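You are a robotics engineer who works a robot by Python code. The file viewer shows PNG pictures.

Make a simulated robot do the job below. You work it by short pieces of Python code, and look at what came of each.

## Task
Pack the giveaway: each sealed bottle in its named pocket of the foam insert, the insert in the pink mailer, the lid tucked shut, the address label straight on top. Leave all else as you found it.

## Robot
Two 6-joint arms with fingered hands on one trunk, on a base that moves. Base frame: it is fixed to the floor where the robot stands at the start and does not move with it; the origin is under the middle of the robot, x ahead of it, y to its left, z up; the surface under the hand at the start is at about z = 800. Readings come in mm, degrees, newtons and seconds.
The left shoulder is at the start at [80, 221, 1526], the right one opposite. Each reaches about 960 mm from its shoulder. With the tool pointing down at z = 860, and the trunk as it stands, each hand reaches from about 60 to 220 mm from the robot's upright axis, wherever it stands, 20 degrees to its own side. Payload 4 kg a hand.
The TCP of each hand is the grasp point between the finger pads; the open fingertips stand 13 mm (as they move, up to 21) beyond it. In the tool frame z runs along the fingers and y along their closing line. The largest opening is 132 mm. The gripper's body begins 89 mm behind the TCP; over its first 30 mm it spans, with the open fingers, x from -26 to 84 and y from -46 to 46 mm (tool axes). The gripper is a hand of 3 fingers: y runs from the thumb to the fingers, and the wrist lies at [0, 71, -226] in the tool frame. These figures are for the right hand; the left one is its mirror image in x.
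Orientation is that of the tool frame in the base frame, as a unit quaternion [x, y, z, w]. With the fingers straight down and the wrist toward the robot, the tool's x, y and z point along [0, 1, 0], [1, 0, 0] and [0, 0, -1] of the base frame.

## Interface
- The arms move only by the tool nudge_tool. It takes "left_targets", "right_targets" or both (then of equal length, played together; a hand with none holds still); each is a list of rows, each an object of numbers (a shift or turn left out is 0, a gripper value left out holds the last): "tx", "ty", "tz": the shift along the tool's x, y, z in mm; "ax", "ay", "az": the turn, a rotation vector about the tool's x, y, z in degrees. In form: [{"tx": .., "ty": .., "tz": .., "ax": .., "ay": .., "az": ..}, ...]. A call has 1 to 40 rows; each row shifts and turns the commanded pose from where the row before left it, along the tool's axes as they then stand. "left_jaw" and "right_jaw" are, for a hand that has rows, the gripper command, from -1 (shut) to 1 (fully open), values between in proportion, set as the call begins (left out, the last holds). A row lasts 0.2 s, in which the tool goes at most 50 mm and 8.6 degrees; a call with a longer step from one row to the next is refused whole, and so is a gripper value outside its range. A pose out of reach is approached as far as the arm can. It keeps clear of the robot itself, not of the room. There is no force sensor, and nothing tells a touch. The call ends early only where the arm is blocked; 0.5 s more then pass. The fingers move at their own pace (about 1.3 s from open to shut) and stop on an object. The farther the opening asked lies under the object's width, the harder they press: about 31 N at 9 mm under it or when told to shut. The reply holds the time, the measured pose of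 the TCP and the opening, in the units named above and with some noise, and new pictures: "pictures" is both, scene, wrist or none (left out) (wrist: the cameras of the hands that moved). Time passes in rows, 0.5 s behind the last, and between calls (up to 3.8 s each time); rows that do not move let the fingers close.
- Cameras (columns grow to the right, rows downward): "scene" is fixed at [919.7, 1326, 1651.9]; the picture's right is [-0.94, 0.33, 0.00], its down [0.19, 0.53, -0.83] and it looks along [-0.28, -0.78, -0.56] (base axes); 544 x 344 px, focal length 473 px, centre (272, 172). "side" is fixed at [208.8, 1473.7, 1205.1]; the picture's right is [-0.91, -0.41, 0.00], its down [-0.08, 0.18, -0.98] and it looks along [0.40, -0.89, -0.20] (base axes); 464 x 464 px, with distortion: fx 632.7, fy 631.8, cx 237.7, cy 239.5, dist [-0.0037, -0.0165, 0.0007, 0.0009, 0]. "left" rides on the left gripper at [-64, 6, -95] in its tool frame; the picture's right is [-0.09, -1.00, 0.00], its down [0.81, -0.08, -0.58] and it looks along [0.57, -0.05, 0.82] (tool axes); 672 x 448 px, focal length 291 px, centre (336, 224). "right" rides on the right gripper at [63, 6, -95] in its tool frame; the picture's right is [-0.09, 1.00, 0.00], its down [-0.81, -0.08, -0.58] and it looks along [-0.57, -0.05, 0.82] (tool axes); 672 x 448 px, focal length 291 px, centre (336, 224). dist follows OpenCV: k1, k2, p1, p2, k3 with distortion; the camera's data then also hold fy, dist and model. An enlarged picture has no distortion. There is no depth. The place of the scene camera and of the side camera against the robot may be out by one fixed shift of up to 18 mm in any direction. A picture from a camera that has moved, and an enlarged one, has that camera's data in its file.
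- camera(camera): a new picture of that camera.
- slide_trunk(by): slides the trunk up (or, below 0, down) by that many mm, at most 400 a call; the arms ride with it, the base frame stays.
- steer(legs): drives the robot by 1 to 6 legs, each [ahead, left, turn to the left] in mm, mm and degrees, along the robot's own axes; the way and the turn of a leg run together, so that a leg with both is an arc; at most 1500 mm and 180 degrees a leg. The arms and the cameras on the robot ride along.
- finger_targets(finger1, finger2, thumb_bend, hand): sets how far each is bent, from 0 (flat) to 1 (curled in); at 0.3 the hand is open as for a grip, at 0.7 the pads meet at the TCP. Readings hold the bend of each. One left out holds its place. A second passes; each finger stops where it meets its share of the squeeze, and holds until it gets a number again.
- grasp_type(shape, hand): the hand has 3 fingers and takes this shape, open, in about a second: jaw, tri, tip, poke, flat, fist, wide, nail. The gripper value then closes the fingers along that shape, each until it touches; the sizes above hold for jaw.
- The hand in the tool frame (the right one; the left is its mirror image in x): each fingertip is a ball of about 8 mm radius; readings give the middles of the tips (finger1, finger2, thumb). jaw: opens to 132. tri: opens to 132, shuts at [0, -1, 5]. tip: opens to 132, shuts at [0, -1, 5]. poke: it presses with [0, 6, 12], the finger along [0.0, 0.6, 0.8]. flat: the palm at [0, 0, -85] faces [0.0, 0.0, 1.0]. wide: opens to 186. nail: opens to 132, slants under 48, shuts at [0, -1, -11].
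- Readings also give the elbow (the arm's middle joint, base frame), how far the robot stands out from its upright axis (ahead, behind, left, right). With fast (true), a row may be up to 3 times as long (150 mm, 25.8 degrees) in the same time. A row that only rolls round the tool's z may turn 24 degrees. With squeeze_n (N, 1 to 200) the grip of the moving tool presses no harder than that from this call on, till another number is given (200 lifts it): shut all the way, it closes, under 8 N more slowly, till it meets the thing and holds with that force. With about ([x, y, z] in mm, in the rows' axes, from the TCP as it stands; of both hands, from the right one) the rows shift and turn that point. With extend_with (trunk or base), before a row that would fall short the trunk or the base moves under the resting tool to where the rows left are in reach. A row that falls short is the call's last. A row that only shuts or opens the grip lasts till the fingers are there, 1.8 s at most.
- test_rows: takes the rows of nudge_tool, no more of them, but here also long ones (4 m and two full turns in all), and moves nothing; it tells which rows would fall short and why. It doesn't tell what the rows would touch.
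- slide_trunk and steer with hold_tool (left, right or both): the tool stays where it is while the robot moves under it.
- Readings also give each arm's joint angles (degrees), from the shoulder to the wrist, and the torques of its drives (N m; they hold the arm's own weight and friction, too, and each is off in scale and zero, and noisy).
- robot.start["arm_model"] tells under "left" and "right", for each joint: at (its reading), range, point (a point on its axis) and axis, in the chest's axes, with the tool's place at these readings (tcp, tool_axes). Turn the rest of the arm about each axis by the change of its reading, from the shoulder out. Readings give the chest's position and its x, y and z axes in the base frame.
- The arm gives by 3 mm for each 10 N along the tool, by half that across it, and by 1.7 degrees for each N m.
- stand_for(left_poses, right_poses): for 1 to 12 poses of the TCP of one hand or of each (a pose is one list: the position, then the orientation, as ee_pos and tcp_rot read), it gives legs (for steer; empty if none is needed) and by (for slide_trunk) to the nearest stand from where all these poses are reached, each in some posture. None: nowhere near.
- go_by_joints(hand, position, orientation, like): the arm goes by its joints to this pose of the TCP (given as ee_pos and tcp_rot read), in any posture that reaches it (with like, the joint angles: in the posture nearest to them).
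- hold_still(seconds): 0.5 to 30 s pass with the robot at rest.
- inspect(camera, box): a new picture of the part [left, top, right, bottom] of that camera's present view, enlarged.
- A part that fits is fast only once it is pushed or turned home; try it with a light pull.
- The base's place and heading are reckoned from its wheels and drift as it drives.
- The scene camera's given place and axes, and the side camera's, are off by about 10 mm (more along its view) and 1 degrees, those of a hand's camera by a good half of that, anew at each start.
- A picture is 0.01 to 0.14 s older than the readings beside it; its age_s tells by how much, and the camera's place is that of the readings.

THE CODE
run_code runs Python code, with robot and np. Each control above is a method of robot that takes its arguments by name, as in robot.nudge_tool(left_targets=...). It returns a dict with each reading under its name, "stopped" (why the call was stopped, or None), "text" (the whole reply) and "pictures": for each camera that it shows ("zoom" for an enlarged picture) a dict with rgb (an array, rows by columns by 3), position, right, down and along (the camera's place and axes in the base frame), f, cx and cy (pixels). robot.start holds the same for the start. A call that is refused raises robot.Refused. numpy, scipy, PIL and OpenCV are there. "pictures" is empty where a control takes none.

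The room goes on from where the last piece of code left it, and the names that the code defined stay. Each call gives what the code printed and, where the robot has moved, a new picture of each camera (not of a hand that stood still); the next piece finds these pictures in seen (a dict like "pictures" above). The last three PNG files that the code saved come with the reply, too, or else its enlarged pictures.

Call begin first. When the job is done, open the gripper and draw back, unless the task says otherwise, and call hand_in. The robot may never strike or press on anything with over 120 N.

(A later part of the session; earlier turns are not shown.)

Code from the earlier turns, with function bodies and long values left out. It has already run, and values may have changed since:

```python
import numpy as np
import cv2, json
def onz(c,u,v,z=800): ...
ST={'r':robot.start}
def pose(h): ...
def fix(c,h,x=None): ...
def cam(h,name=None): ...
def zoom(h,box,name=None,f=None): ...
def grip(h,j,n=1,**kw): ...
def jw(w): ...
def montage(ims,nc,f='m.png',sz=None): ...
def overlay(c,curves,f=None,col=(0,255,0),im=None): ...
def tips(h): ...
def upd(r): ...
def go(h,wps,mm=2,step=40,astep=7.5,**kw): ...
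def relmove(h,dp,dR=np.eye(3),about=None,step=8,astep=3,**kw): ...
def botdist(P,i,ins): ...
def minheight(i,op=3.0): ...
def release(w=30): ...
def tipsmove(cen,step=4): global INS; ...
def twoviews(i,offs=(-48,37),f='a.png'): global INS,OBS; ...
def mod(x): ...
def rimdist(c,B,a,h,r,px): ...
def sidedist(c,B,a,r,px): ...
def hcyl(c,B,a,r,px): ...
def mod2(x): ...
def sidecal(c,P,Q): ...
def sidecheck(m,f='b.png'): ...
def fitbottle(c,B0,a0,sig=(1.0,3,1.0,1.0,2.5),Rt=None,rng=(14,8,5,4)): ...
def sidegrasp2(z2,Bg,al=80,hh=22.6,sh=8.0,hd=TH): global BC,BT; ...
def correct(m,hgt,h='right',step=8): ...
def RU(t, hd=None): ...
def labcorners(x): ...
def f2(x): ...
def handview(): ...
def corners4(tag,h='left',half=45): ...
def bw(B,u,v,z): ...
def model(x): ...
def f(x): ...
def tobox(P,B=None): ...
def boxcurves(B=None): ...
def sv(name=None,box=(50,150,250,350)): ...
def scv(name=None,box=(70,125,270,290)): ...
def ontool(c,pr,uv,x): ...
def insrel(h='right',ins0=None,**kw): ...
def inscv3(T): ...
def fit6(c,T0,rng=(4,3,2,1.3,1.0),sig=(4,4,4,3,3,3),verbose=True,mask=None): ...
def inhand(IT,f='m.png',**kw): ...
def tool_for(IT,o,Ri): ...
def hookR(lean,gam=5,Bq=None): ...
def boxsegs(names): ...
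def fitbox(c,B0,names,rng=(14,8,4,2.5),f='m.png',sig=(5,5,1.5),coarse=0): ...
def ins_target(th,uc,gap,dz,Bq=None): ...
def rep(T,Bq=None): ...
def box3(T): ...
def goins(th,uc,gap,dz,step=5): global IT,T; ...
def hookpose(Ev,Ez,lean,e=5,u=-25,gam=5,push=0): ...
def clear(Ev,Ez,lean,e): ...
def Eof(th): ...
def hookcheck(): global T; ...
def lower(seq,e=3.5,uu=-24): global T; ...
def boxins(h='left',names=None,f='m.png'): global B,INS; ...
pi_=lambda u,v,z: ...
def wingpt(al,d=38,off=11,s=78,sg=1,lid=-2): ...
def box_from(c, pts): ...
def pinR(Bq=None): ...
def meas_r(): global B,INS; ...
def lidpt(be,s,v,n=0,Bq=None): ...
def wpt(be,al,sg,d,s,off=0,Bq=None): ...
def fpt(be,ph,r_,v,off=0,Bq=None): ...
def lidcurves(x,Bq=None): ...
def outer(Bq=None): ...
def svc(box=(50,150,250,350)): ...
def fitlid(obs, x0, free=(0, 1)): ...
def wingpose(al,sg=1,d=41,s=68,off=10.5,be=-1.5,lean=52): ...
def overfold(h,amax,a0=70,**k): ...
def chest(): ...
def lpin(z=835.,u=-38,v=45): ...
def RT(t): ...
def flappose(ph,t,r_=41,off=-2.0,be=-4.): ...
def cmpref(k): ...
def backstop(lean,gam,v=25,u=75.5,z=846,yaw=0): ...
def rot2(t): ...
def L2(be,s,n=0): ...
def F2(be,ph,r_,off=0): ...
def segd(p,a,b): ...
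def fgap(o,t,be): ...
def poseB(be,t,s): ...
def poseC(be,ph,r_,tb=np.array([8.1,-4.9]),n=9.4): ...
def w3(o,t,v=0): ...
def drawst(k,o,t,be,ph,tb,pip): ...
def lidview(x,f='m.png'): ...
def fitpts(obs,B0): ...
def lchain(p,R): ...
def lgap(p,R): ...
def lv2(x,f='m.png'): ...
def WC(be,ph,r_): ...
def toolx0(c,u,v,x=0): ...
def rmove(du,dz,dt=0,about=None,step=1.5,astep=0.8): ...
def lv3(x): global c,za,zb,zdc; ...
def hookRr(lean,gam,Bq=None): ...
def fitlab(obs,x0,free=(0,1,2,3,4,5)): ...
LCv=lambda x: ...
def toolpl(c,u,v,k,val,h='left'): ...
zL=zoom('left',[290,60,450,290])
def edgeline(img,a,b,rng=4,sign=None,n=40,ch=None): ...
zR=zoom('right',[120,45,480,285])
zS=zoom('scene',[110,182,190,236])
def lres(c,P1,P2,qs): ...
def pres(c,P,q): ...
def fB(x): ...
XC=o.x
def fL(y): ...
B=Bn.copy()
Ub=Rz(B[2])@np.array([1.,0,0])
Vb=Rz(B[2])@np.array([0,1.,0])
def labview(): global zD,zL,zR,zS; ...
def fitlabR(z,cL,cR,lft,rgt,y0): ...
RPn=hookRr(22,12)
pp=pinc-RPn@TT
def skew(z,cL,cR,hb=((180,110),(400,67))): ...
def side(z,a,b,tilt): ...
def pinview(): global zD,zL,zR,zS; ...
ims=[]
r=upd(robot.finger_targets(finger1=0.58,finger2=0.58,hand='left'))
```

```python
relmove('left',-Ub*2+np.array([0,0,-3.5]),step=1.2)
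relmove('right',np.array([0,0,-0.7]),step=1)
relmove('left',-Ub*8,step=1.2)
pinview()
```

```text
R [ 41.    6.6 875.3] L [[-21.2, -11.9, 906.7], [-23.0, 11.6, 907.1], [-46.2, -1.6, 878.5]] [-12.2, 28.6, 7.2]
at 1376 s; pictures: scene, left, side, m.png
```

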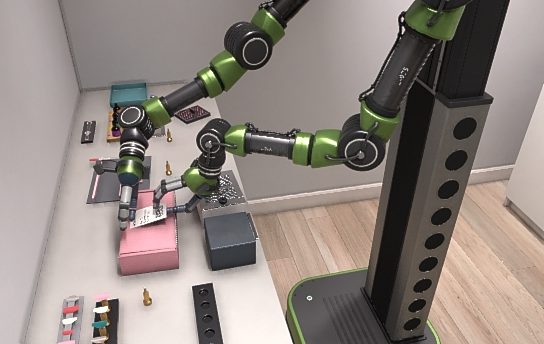

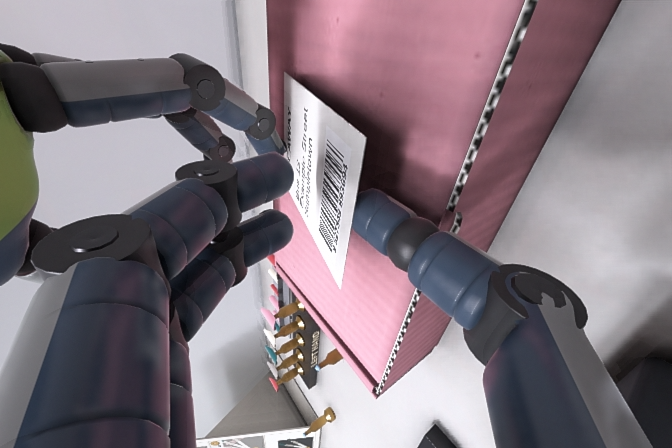

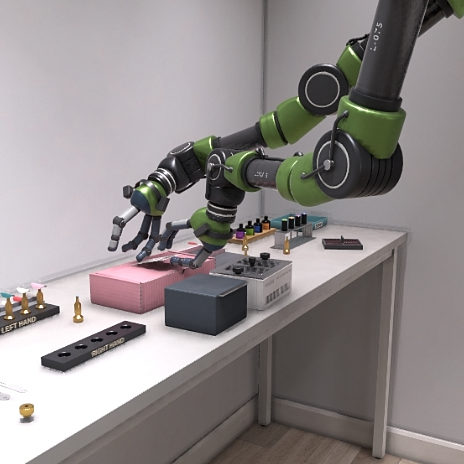

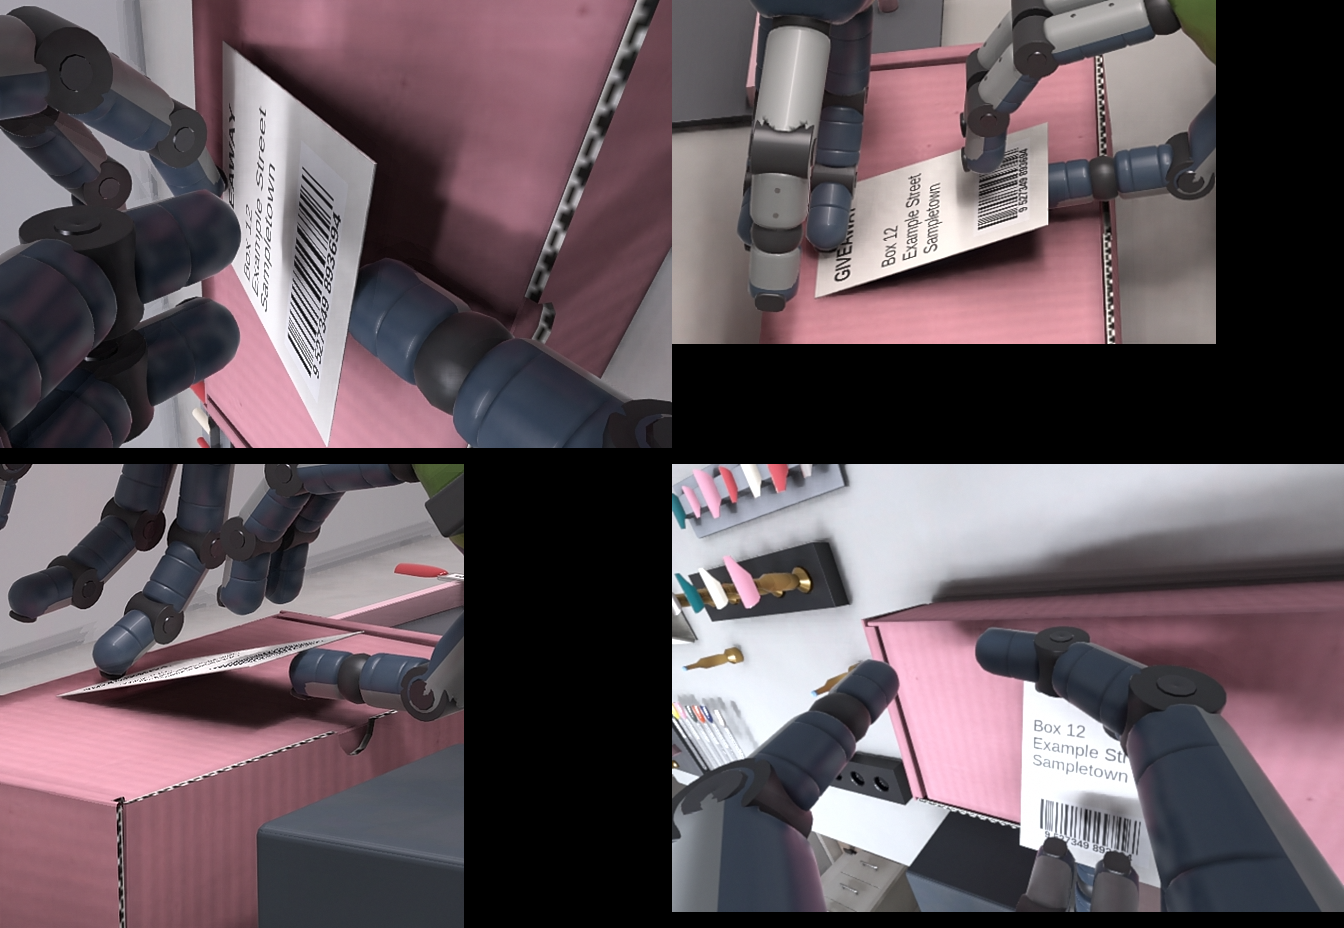

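```python
relmove('right',np.array([0,0,8.]),step=2)
go('right',[(pp+Ub*10-Vb*30+[0,0,70],RPn),(bw(B,-5,-95,975),hookRr(20,20))],step=15,astep=3)
r=upd(robot.finger_targets(finger1=0.5,finger2=0.25,thumb_bend=0.3,hand='right'));print(r['right_fingertips'])
labview()
```

```text
[[11.9, 40.7, 6.0], [-12.0, 75.2, 4.5], [-0.3, -75.3, 4.0]]
[-44.3  -1.2 887.4] [[-21.1, -11.9, 906.7], [-23.0, 11.5, 907.2], [-46.2, -1.7, 878.6]]
at 1383 s; pictures: scene, right, side, m.png
```

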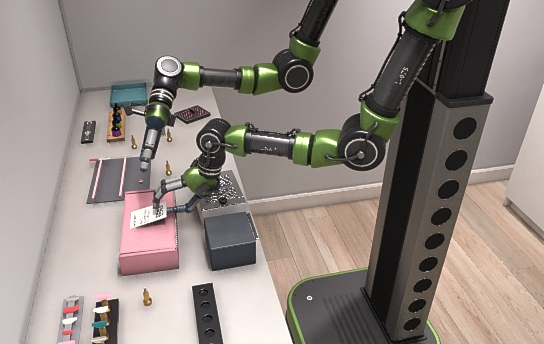

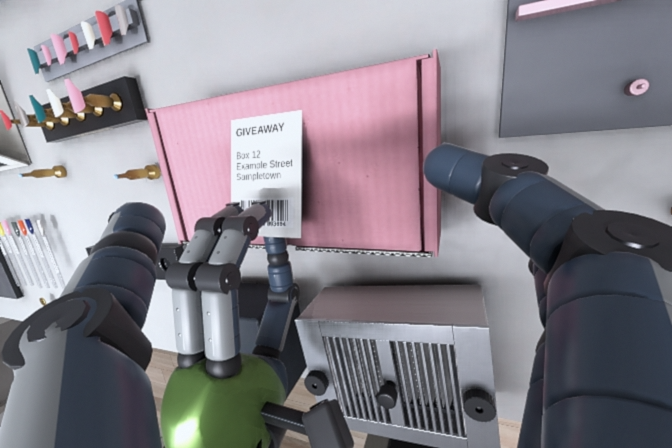

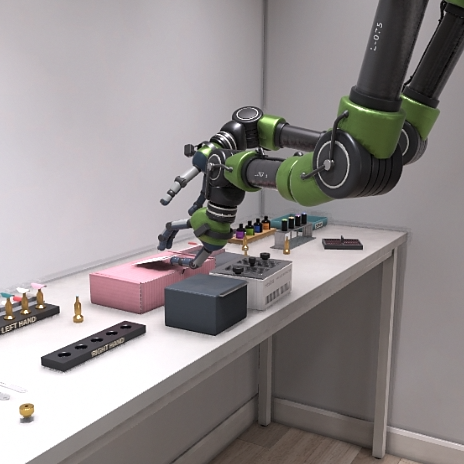

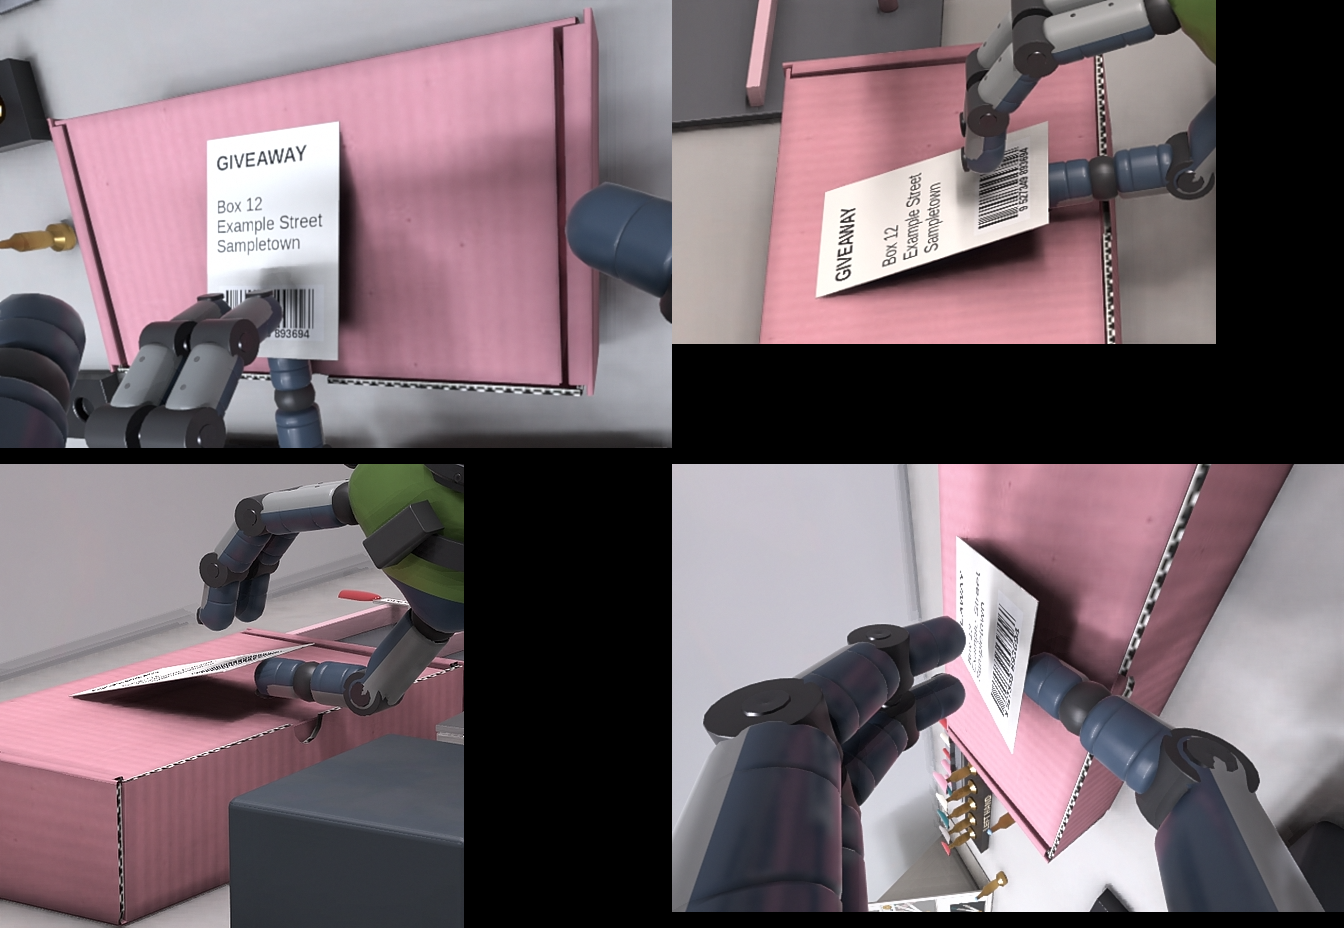

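```python
skew(zR,(207,140),(339,122),hb=((100,115),(540,24)))
print([tobox(onz(zS,*q,864),B).round(1) for q in edgeline(zS['rgb'],(146,288),(152,198),3)])
```

```text
[[46.2, 28.0, 864.0], [45.7, -30.0, 864.0]] [[65.6, 92.2, 864.0], [65.6, -112.0, 864.0]] skew -0.53
[array([ 45.2,  25.7, 864. ]), array([ 44.6, -30.9, 864. ])]
at 1383 s; pictures: none, as the robot has not moved
```

```python
RPn=hookRr(15,10);TT=np.array([-12,76.,4.5]);tilt=np.radians(14);d=20
pinc=bw(B,46-d*np.cos(tilt)+8*np.sin(tilt),-1,864.3+d*np.sin(tilt)+8*np.cos(tilt));print(tobox(pinc,B));pp=pinc-RPn@TT
print({nm:tobox(pp+RPn@np.array(t),B).round(0).tolist() for nm,t in dict(f1=[12,41,6],f2=TT,th=[0,-75,4],f2pip=[-12,57,-52],palm=[0,0,-85],b1=[-28,-46,-89],b2=[-28,46,-100],cam=[63,6,-95],wr=[0,71,-226]).items()})
go('right',[(pp+Ub*15-Vb*50+[0,0,70],RPn),(pp+Ub*3+[0,0,25],RPn)],step=15,astep=3)
go('right',[(pp+[0,0,4],RPn)],step=4)
pinview()
```

```text
[ 28.5  -1.  876.9]
{'f1': [52.0, 32.0, 889.0], 'f2': [29.0, -1.0, 877.0], 'th': [40.0, 144.0, 918.0], 'f2pip': [19.0, 3.0, 936.0], 'palm': [25.0, 49.0, 984.0], 'b1': [-3.0, 94.0, 995.0], 'b2': [-5.0, 2.0, 981.0], 'cam': [85.0, 38.0, 1002.0], 'wr': [0.0, -55.0, 1099.0]}
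R [ 28.8  -4.4 881.7] L [[-21.2, -11.4, 906.8], [-22.9, 12.0, 907.2], [-46.2, -1.2, 878.6]] [-12.0, 79.2, 3.6]
at 1389 s; pictures: scene, right, side, m.png
```

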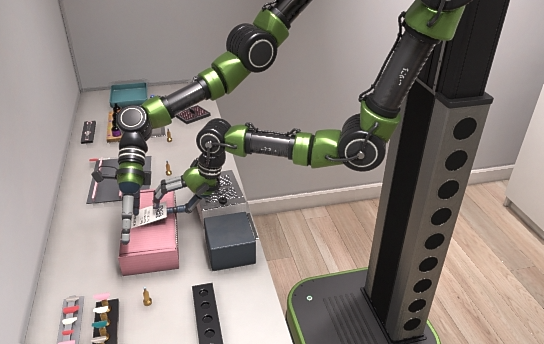

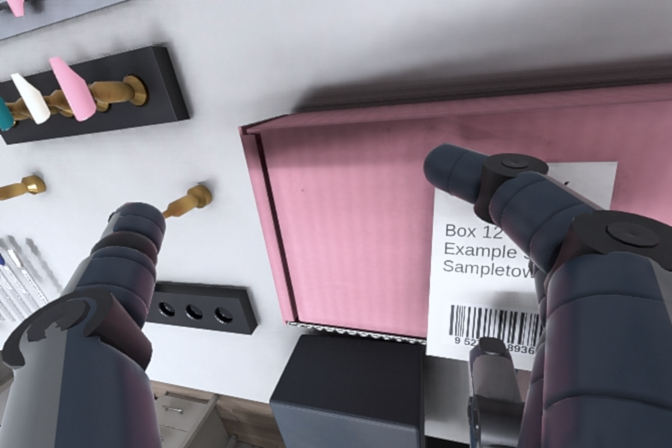

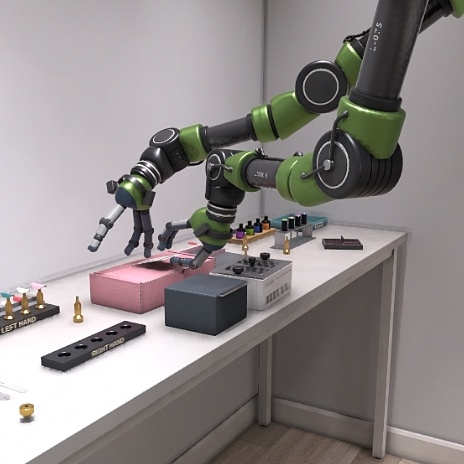

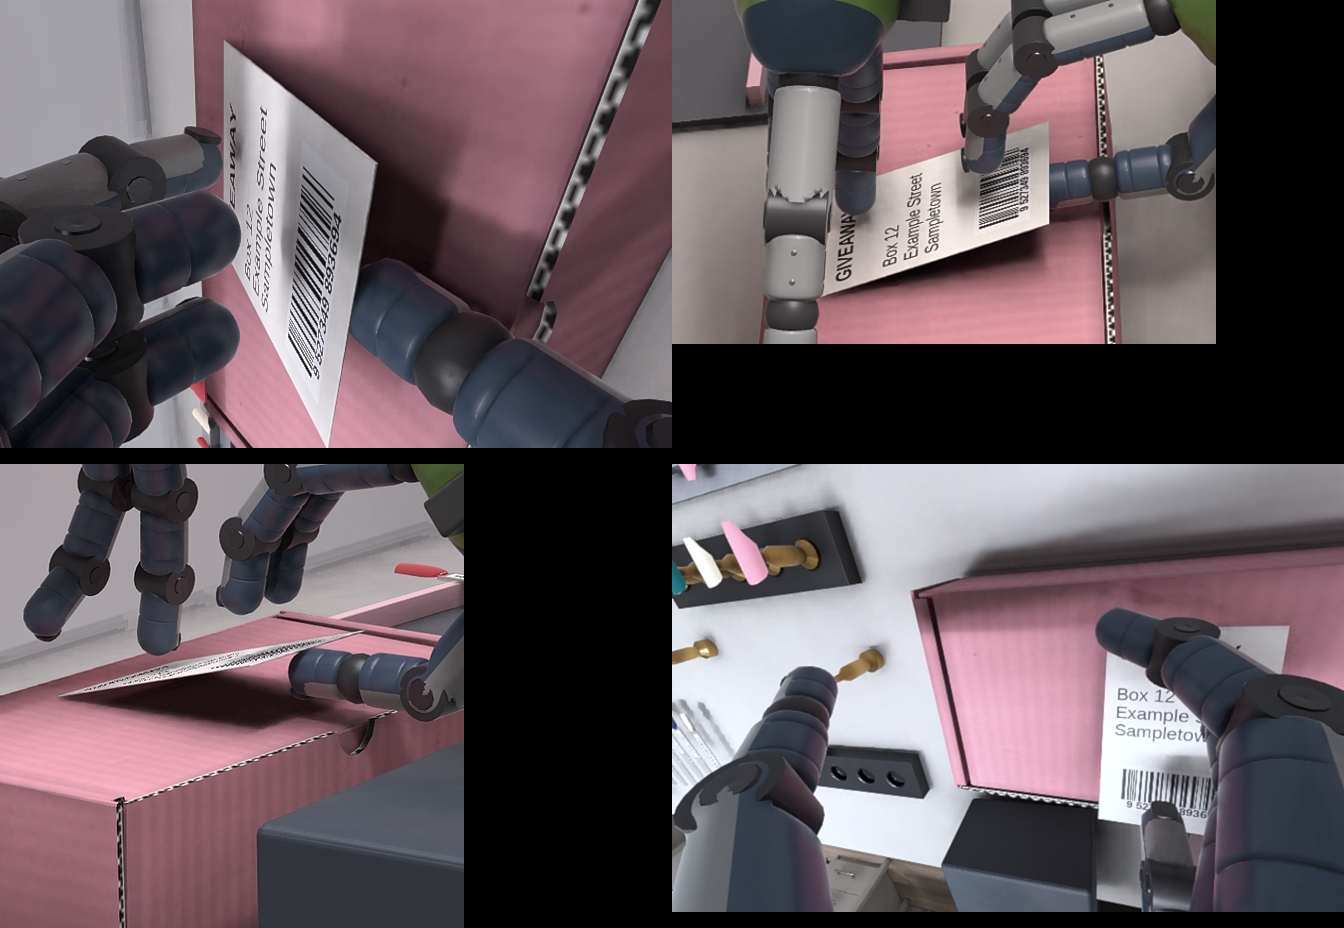

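```python
ims=[]
relmove('right',Vb*3+Ub*1,step=2)
for dz in (-3.5,-1.5,-1.2):
    relmove('right',np.array([0,0,dz]),step=1);upd(robot.hold_still(seconds=0.6))
    ims.append(overlay(zoom('side',[135,240,185,290]),[]));ims.append(overlay(zoom('left',[270,100,370,200]),[]));print(tobox(tips('right')[1],B).round(1),ST['r']['right_fingertips'][1],ST['r']['right_joint torques'])
montage([i.resize((448,448)) if i.size[0]<500 else i.crop((112,0,560,448)) for i in ims[::2]+ims[1::2]],3,'m.png')
```

```text
[ 27.4  -2.4 877.8] [-12.0, 79.2, 3.6] [-1.23, 19.73, -0.49, 8.32, 0.6, 0.44, 0.25]
[ 28.9  -1.5 877.4] [-11.6, 79.8, 2.2] [-1.39, 19.2, 0.12, 9.43, 0.8, 0.21, 0.08]
[ 29.8  -2.6 876.3] [-11.9, 80.2, 3.7] [-0.24, 19.76, -0.04, 7.54, 0.36, 0.19, 0.26]
at 1395 s; pictures: scene, right, side, m.png
```

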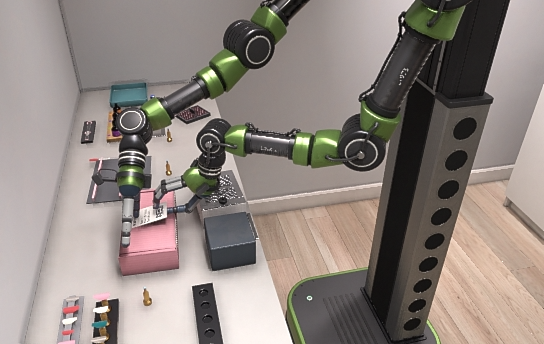

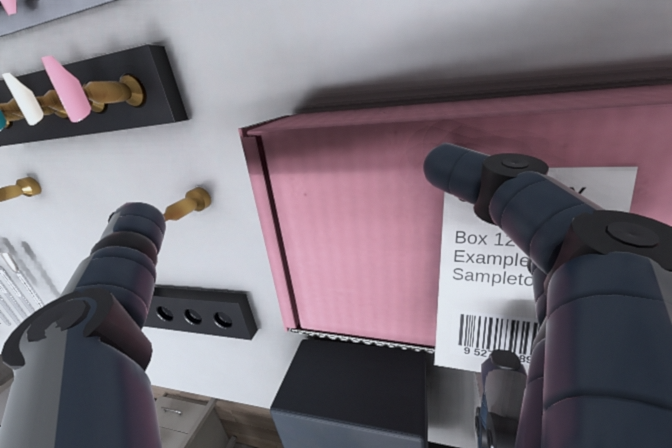

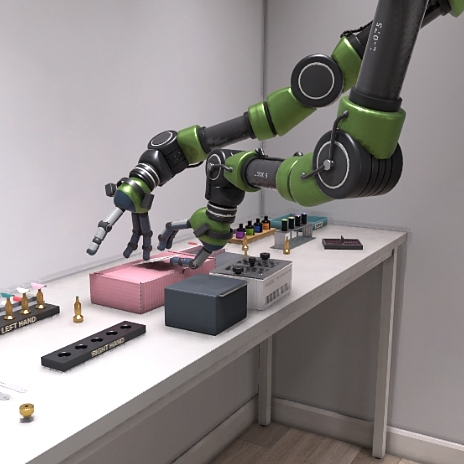

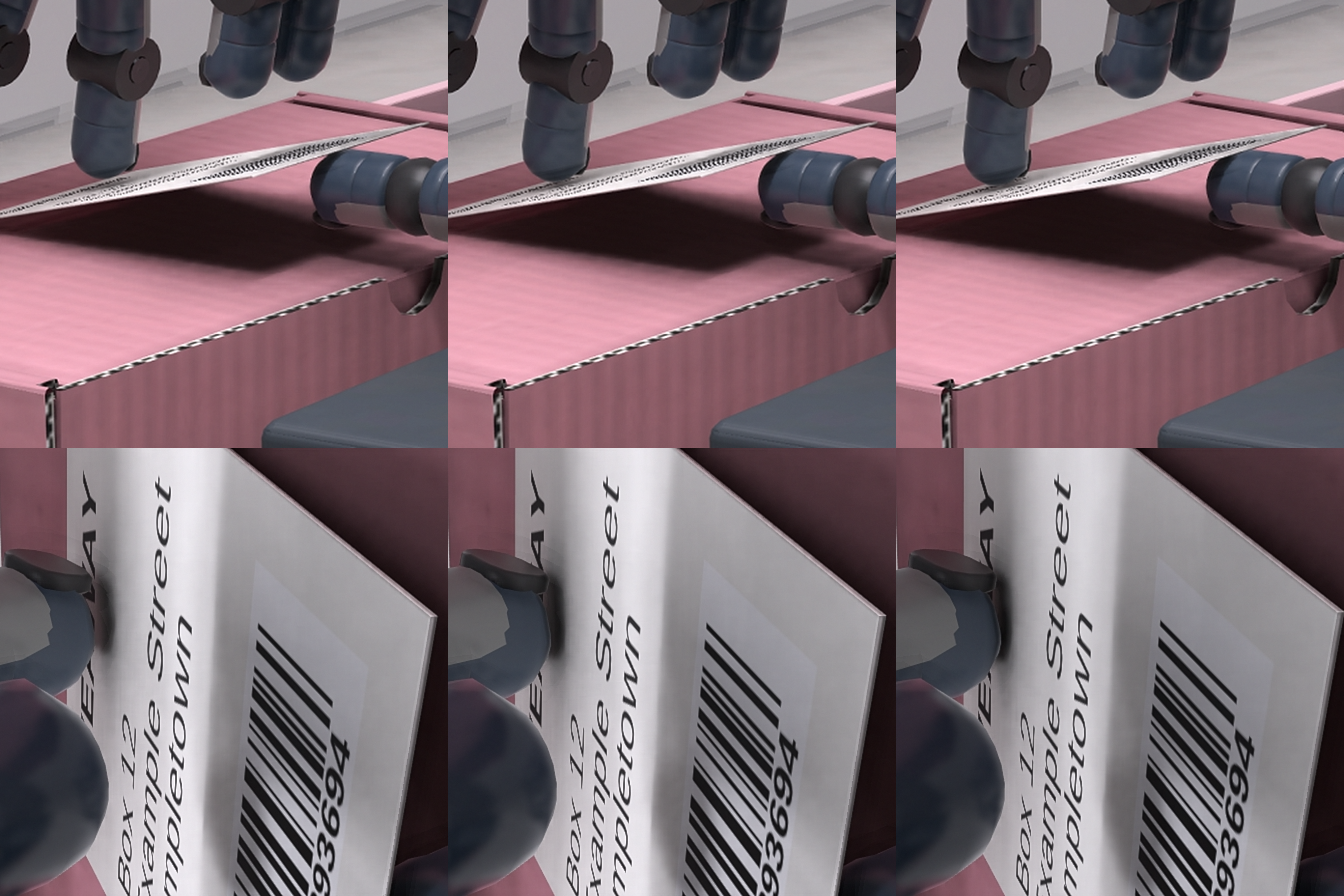

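```python
def both(dl,dr,n):
    Rl=pose('left')[1];Rr=pose('right')[1];a=Rl.T@np.array(dl,float)/n;b=Rr.T@np.array(dr,float)/n
    return upd(robot.nudge_tool(left_targets=[dict(tx=a[0],ty=a[1],tz=a[2])]*n,right_targets=[dict(tx=b[0],ty=b[1],tz=b[2])]*n))
relmove('right',np.array([0,0,-0.8]),step=1)
both(-Ub*6,[0,0,-0.6],5)
pinview()
```

```text
R [ 31.2  -1.7 876.6] L [[-28.3, -10.8, 907.5], [-30.1, 12.7, 908.0], [-53.4, -0.5, 879.3]] [-11.8, 79.4, 2.3]
at 1399 s; pictures: scene, left, side, m.png
```

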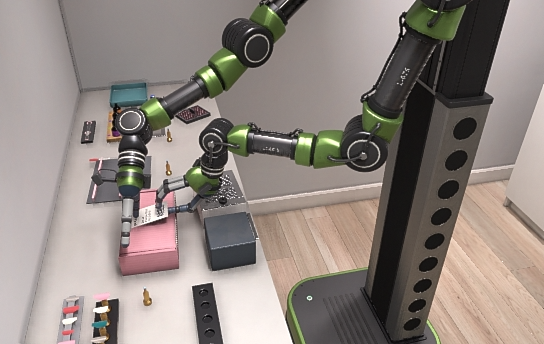

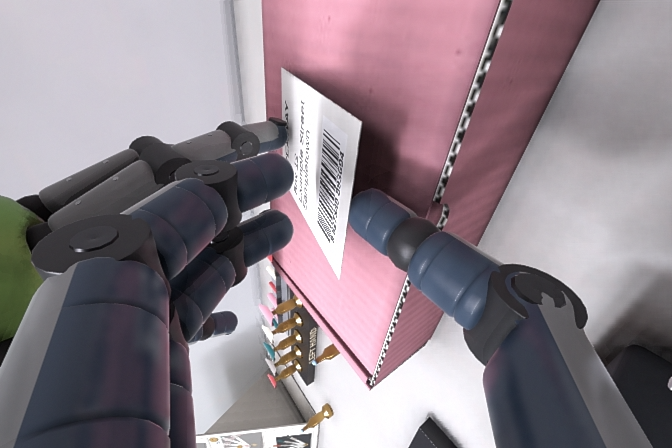

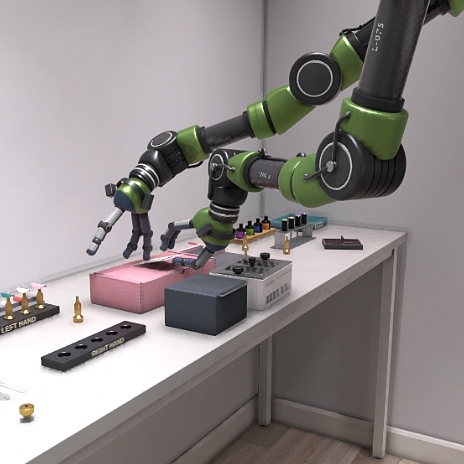

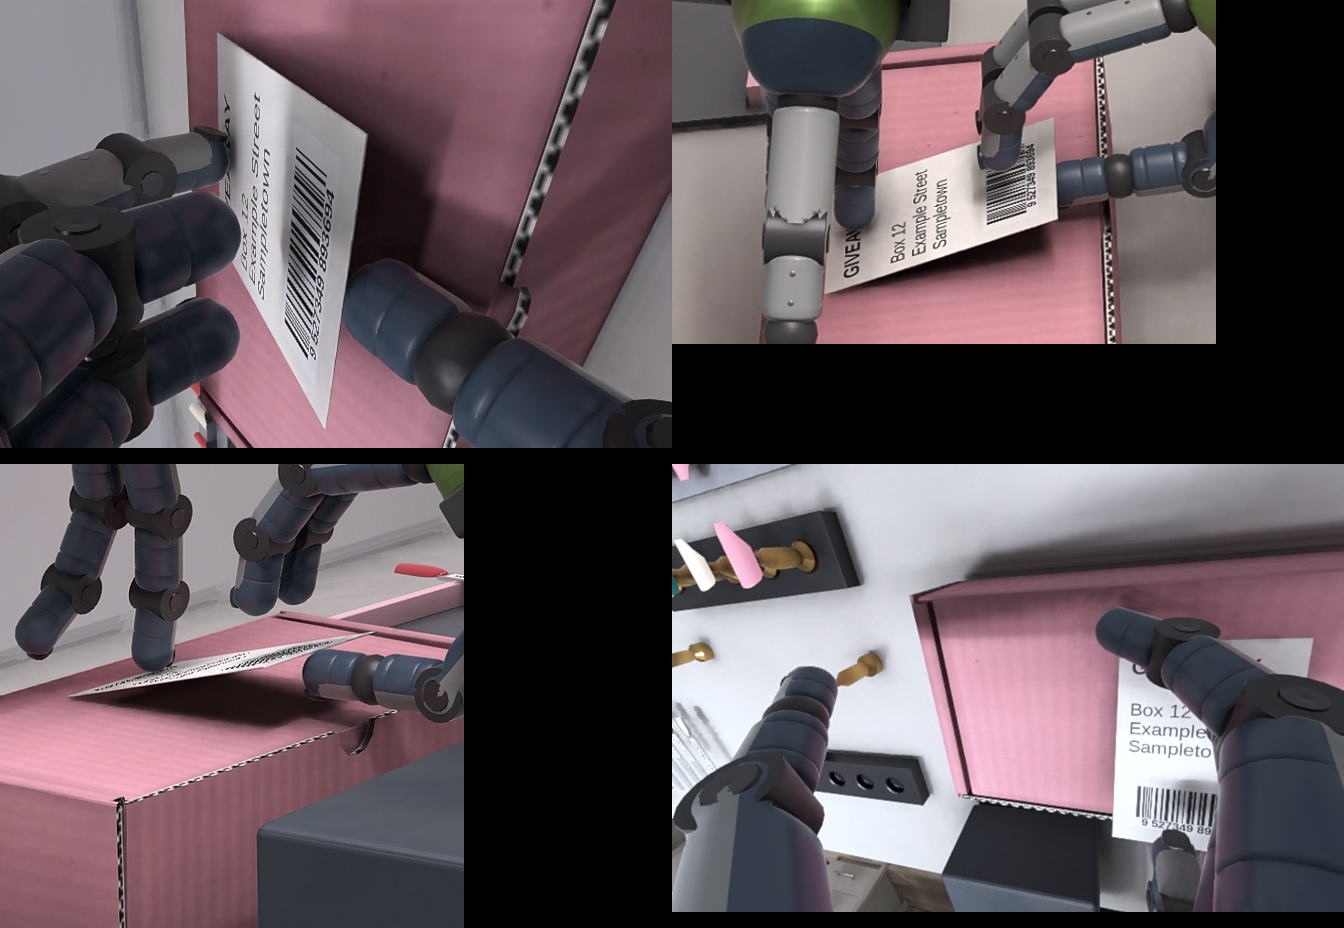

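```python
relmove('right',np.array([0,0,5.]),step=1.5)
relmove('right',Ub*8+np.array([0,0,25.]),step=6)
relmove('left',Ub*9+Vb*0.8,step=1.2)
pinview()
```

```text
R [ 37.1  -1.  905.2] L [[-18.5, -11.6, 907.9], [-20.3, 11.9, 908.3], [-43.5, -1.3, 879.7]] [-12.6, 78.9, 3.0]
at 1404 s; pictures: scene, right, left, side, m.png
```

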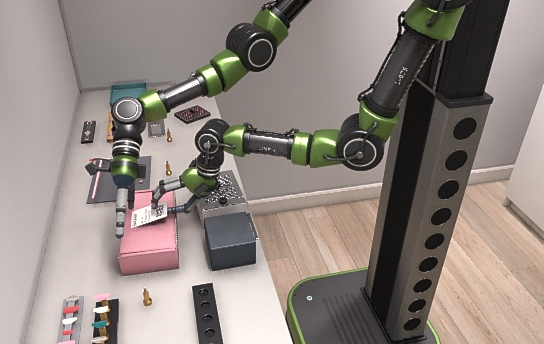

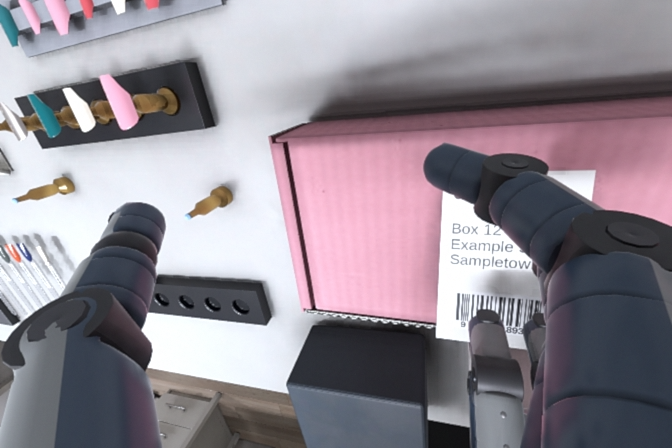

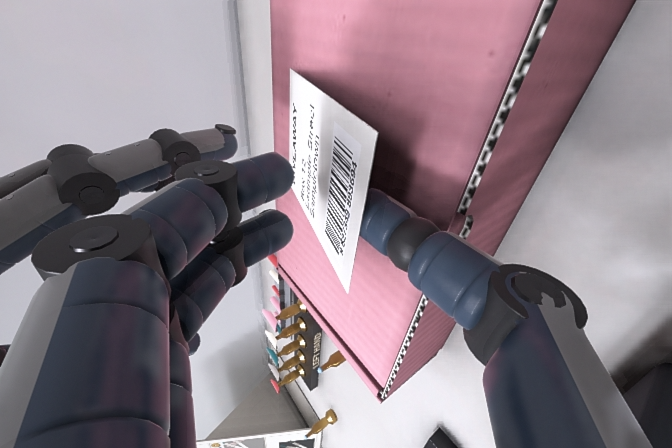

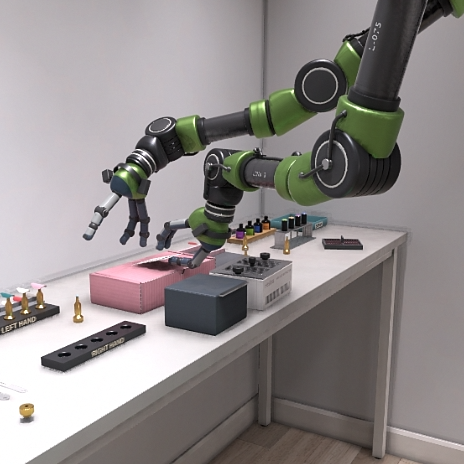

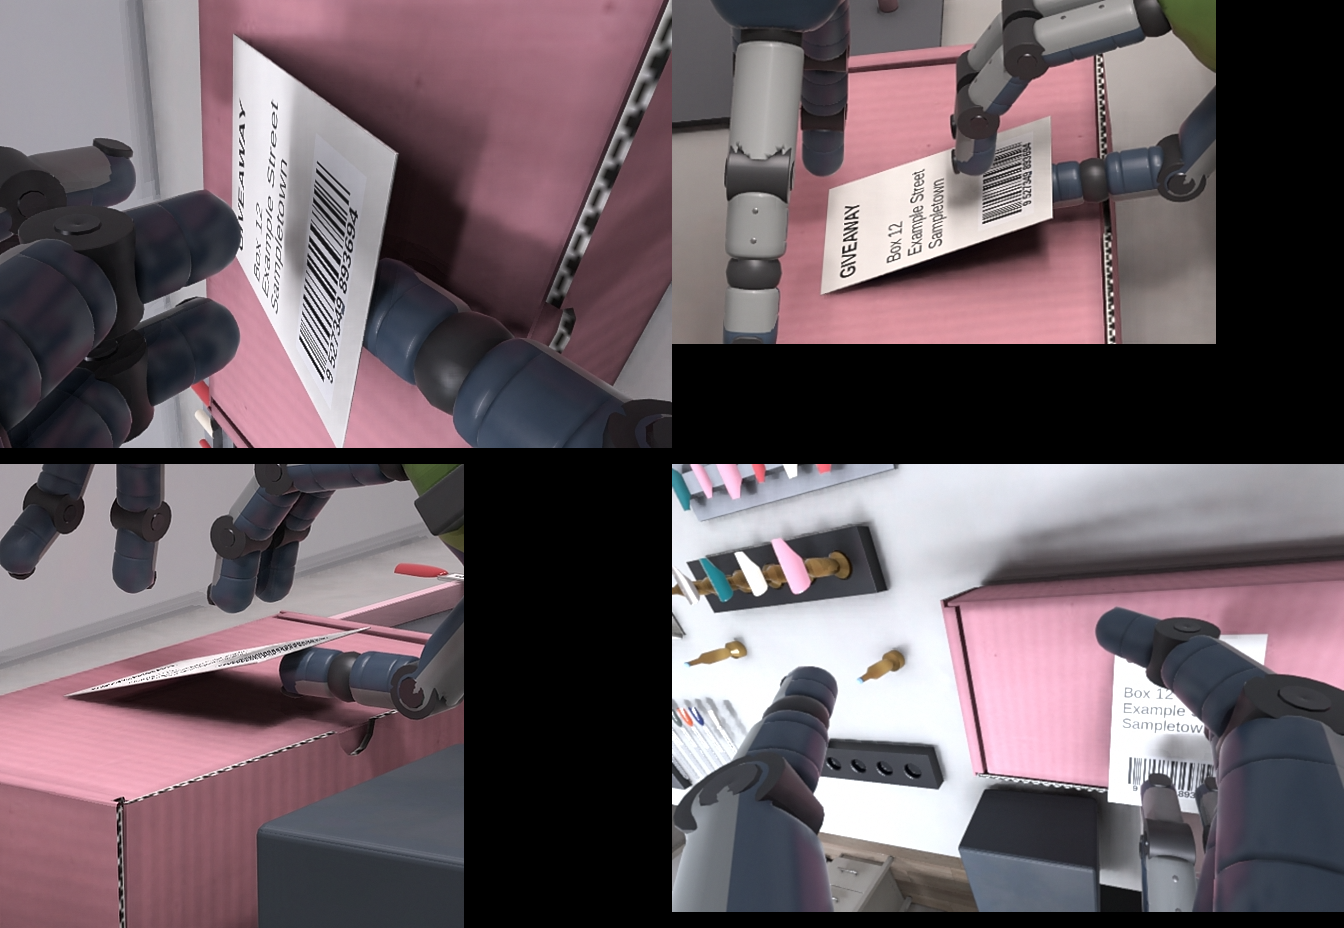

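```python
go('right',[(pose('right')[0]+Ub*5-Vb*50+[0,0,40],RPn),(bw(B,-5,-95,975),hookRr(20,20))],step=15,astep=3)
relmove('left',Ub*3+np.array([0,0,1.5]),step=1.2)
grip('left',jw(7),3,squeeze_n=5);grip('left',-1,6,squeeze_n=5);upd(robot.hold_still(seconds=0.6));print(ST['r']['left_fingertips'])
relmove('left',Ub*8+Vb*2,step=1.2)
labview()
```

```text
[[-11.8, 7.0, 5.0], [12.5, 6.9, 5.1], [0.5, -7.7, 4.5]]
[-30.6   1.5 889.4] [[-22.2, -10.2, 891.9], [-22.7, 14.1, 891.9], [-31.7, 2.0, 880.5]]
at 1415 s; pictures: scene, right, left, side, m.png
```

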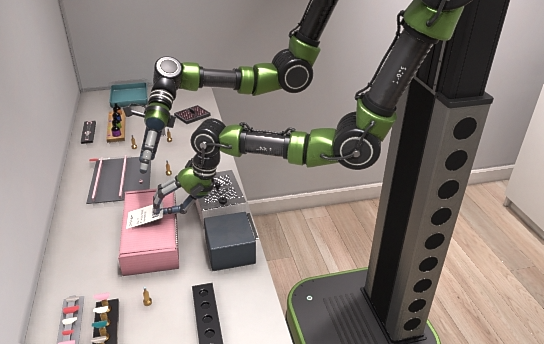

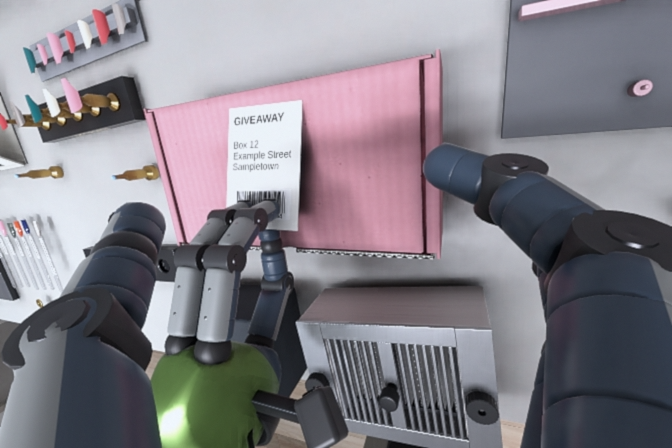

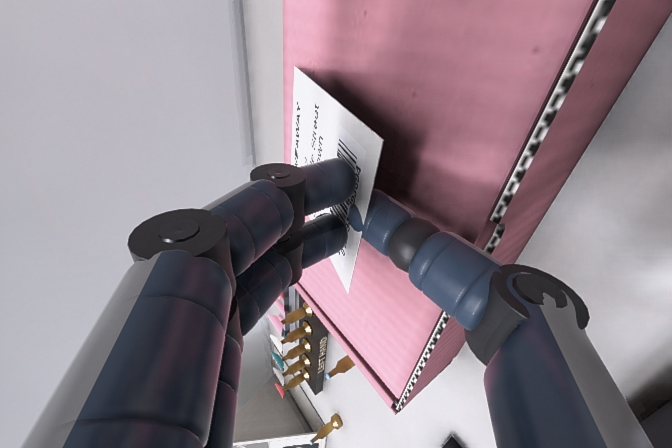

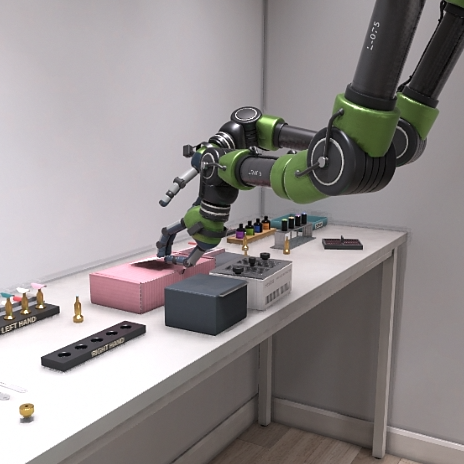

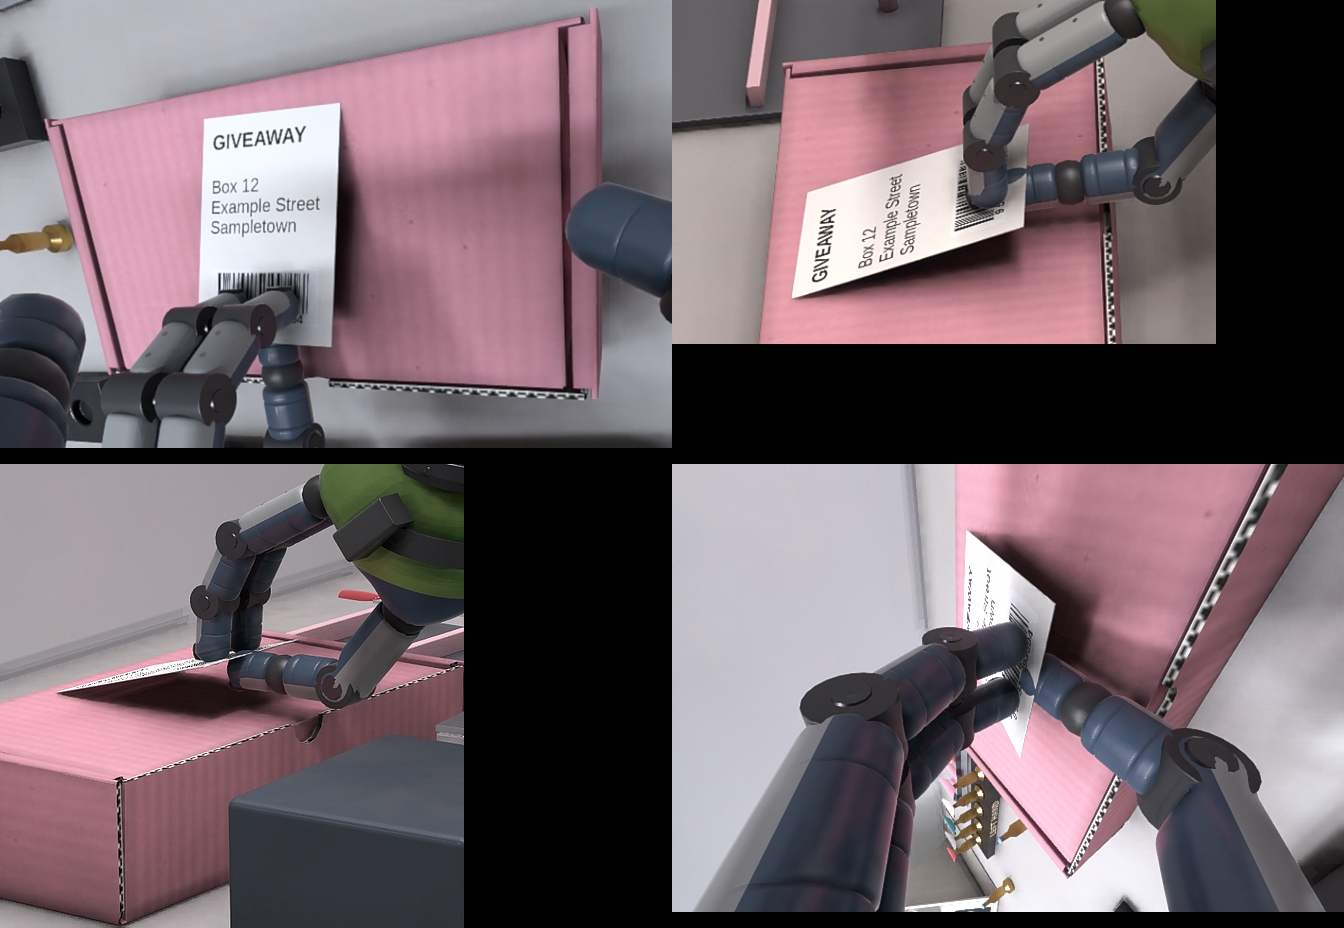

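```python
def labcorn(z):
    im=np.asarray(z['rgb'],float);m=((im[...,1]>175)&(im[...,2]>175)&(np.abs(im[...,0]-im[...,1])<18)).astype(np.uint8)
    n,lab,st,_=cv2.connectedComponentsWithStats(m);k=lab[200,275] if lab[200,275]>0 else lab[165,290];ys,xs=np.where(lab==k)
    i=np.argmin(xs+ys*1.0);j=np.argmin(-xs+ys*1.0);return (xs[i],ys[i]),(xs[j],ys[j])
import cv2
def sk():
    a,b=labcorn(zR);print(a,b);cL=np.array(a,float);cR=np.array(b,float)
    A=[tobox(onz(zR,*q,864),B) for q in edgeline(zR['rgb'],cL+(cR-cL)*.06,cL+(cR-cL)*.94,4)];Bk=[tobox(onz(zR,*q,864),B) for q in edgeline(zR['rgb'],(100,115),(540,24),7)]
    an=lambda a:-np.degrees(np.arctan2(a[0][0]-a[1][0],a[0][1]-a[1][1]));s=an(A)-an(Bk)
    print('far edge from hinge',round(np.mean([q[0] for q in Bk])-np.mean([q[0] for q in A]),1),'v',round(np.mean([q[1] for q in A]),1),'skew',round(s,2));return s
s=sk()
relmove('left',Vb*np.clip(s,-3,3)*1.2,step=0.8)
labview();s=sk()
```

```text
(np.int64(205), np.int64(119)) (np.int64(338), np.int64(103))
far edge from hinge 11.8 v -1.2 skew -2.35
[-31.1   0.7 889.1] [[-22.7, -10.9, 891.6], [-23.2, 13.4, 891.6], [-32.2, 1.2, 880.2]]
(np.int64(206), np.int64(119)) (np.int64(340), np.int64(100))
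far edge from hinge 11.3 v -1.9 skew -1.35
at 1416 s; pictures: scene, side, m.png
```

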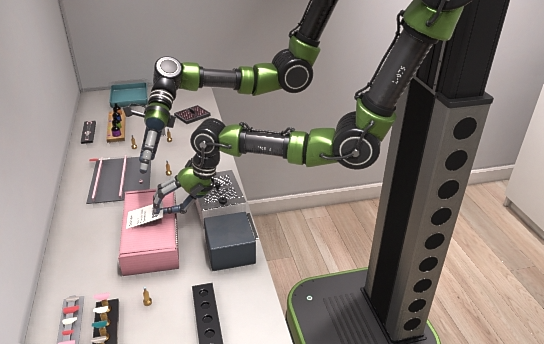

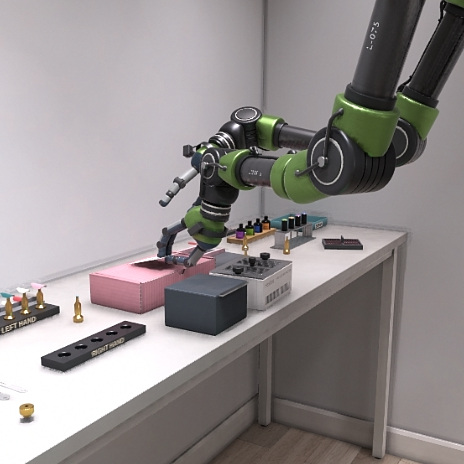

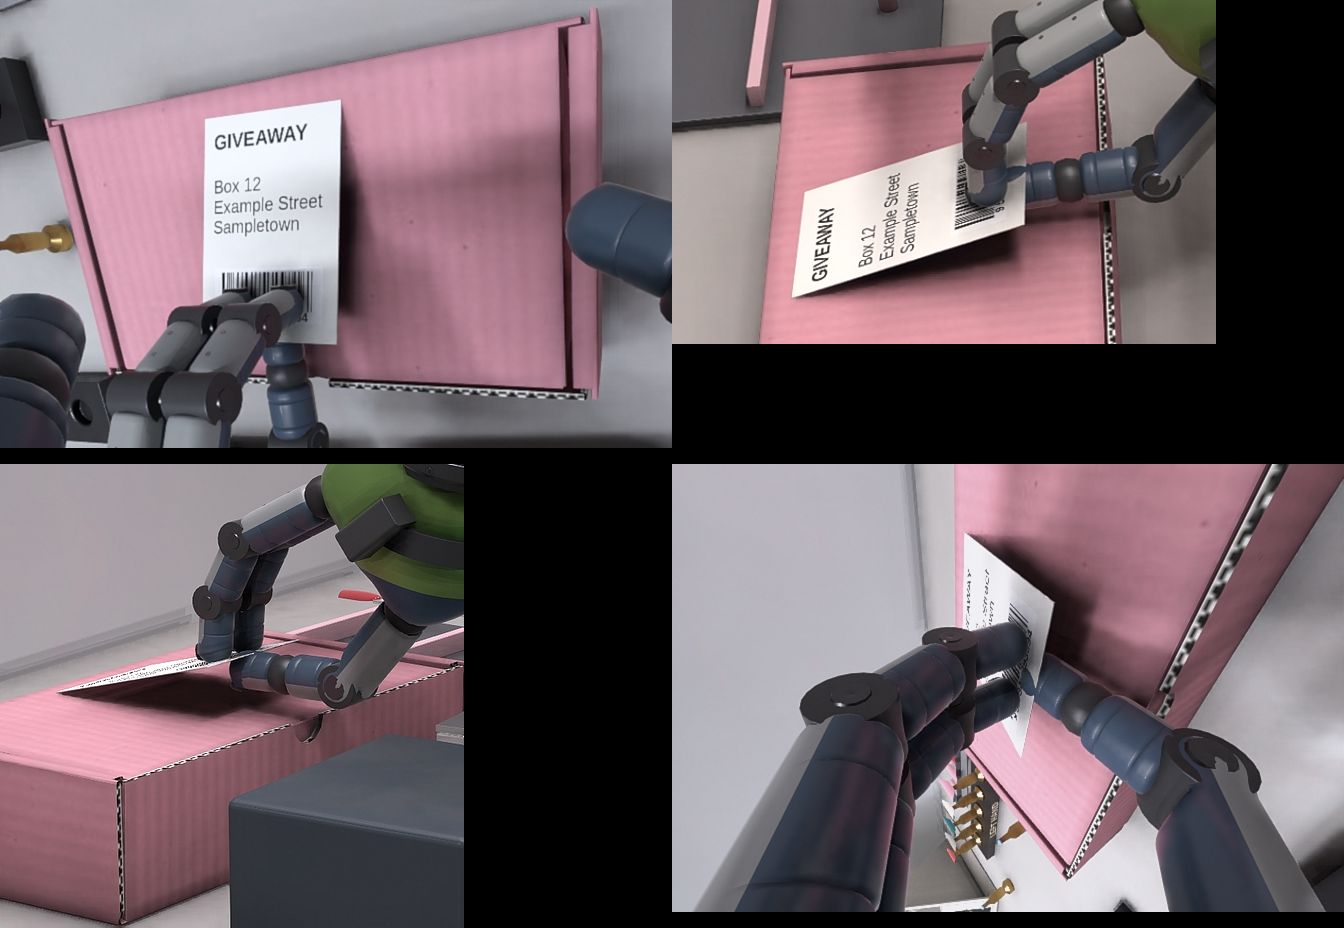

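```python
relmove('left',-Vb*2.4,step=0.8)
labview();s=sk()
r=upd(robot.finger_targets(finger1=0.58,finger2=0.58,hand='left'))
labview();s=sk()
relmove('left',-Ub*8+np.array([0,0,-1.5]),step=1.5)
labview();s=sk()
```

```text
[-30.2  -2.8 890. ] [[-21.7, -14.4, 892.5], [-21.1, 9.3, 892.7], [-31.3, -2.3, 881.1]]
(np.int64(209), np.int64(118)) (np.int64(343), np.int64(96))
far edge from hinge 10.7 v -3.5 skew -0.52
[-30.2  -2.9 889.9] [[-14.6, -14.1, 901.1], [-15.3, 9.6, 900.2], [-31.3, -2.4, 881.0]]
(np.int64(210), np.int64(116)) (np.int64(344), np.int64(95))
far edge from hinge 10.1 v -4.2 skew -0.71
[-39.6  -3.9 888.5] [[-17.8, -15.3, 908.7], [-18.2, 9.6, 908.2], [-40.7, -3.4, 879.6]]
(np.int64(274), np.int64(199)) (np.int64(275), np.int64(199))
far edge from hinge 46.7 v 2.5 skew 73.01
at 1422 s; pictures: scene, left, side, m.png
```

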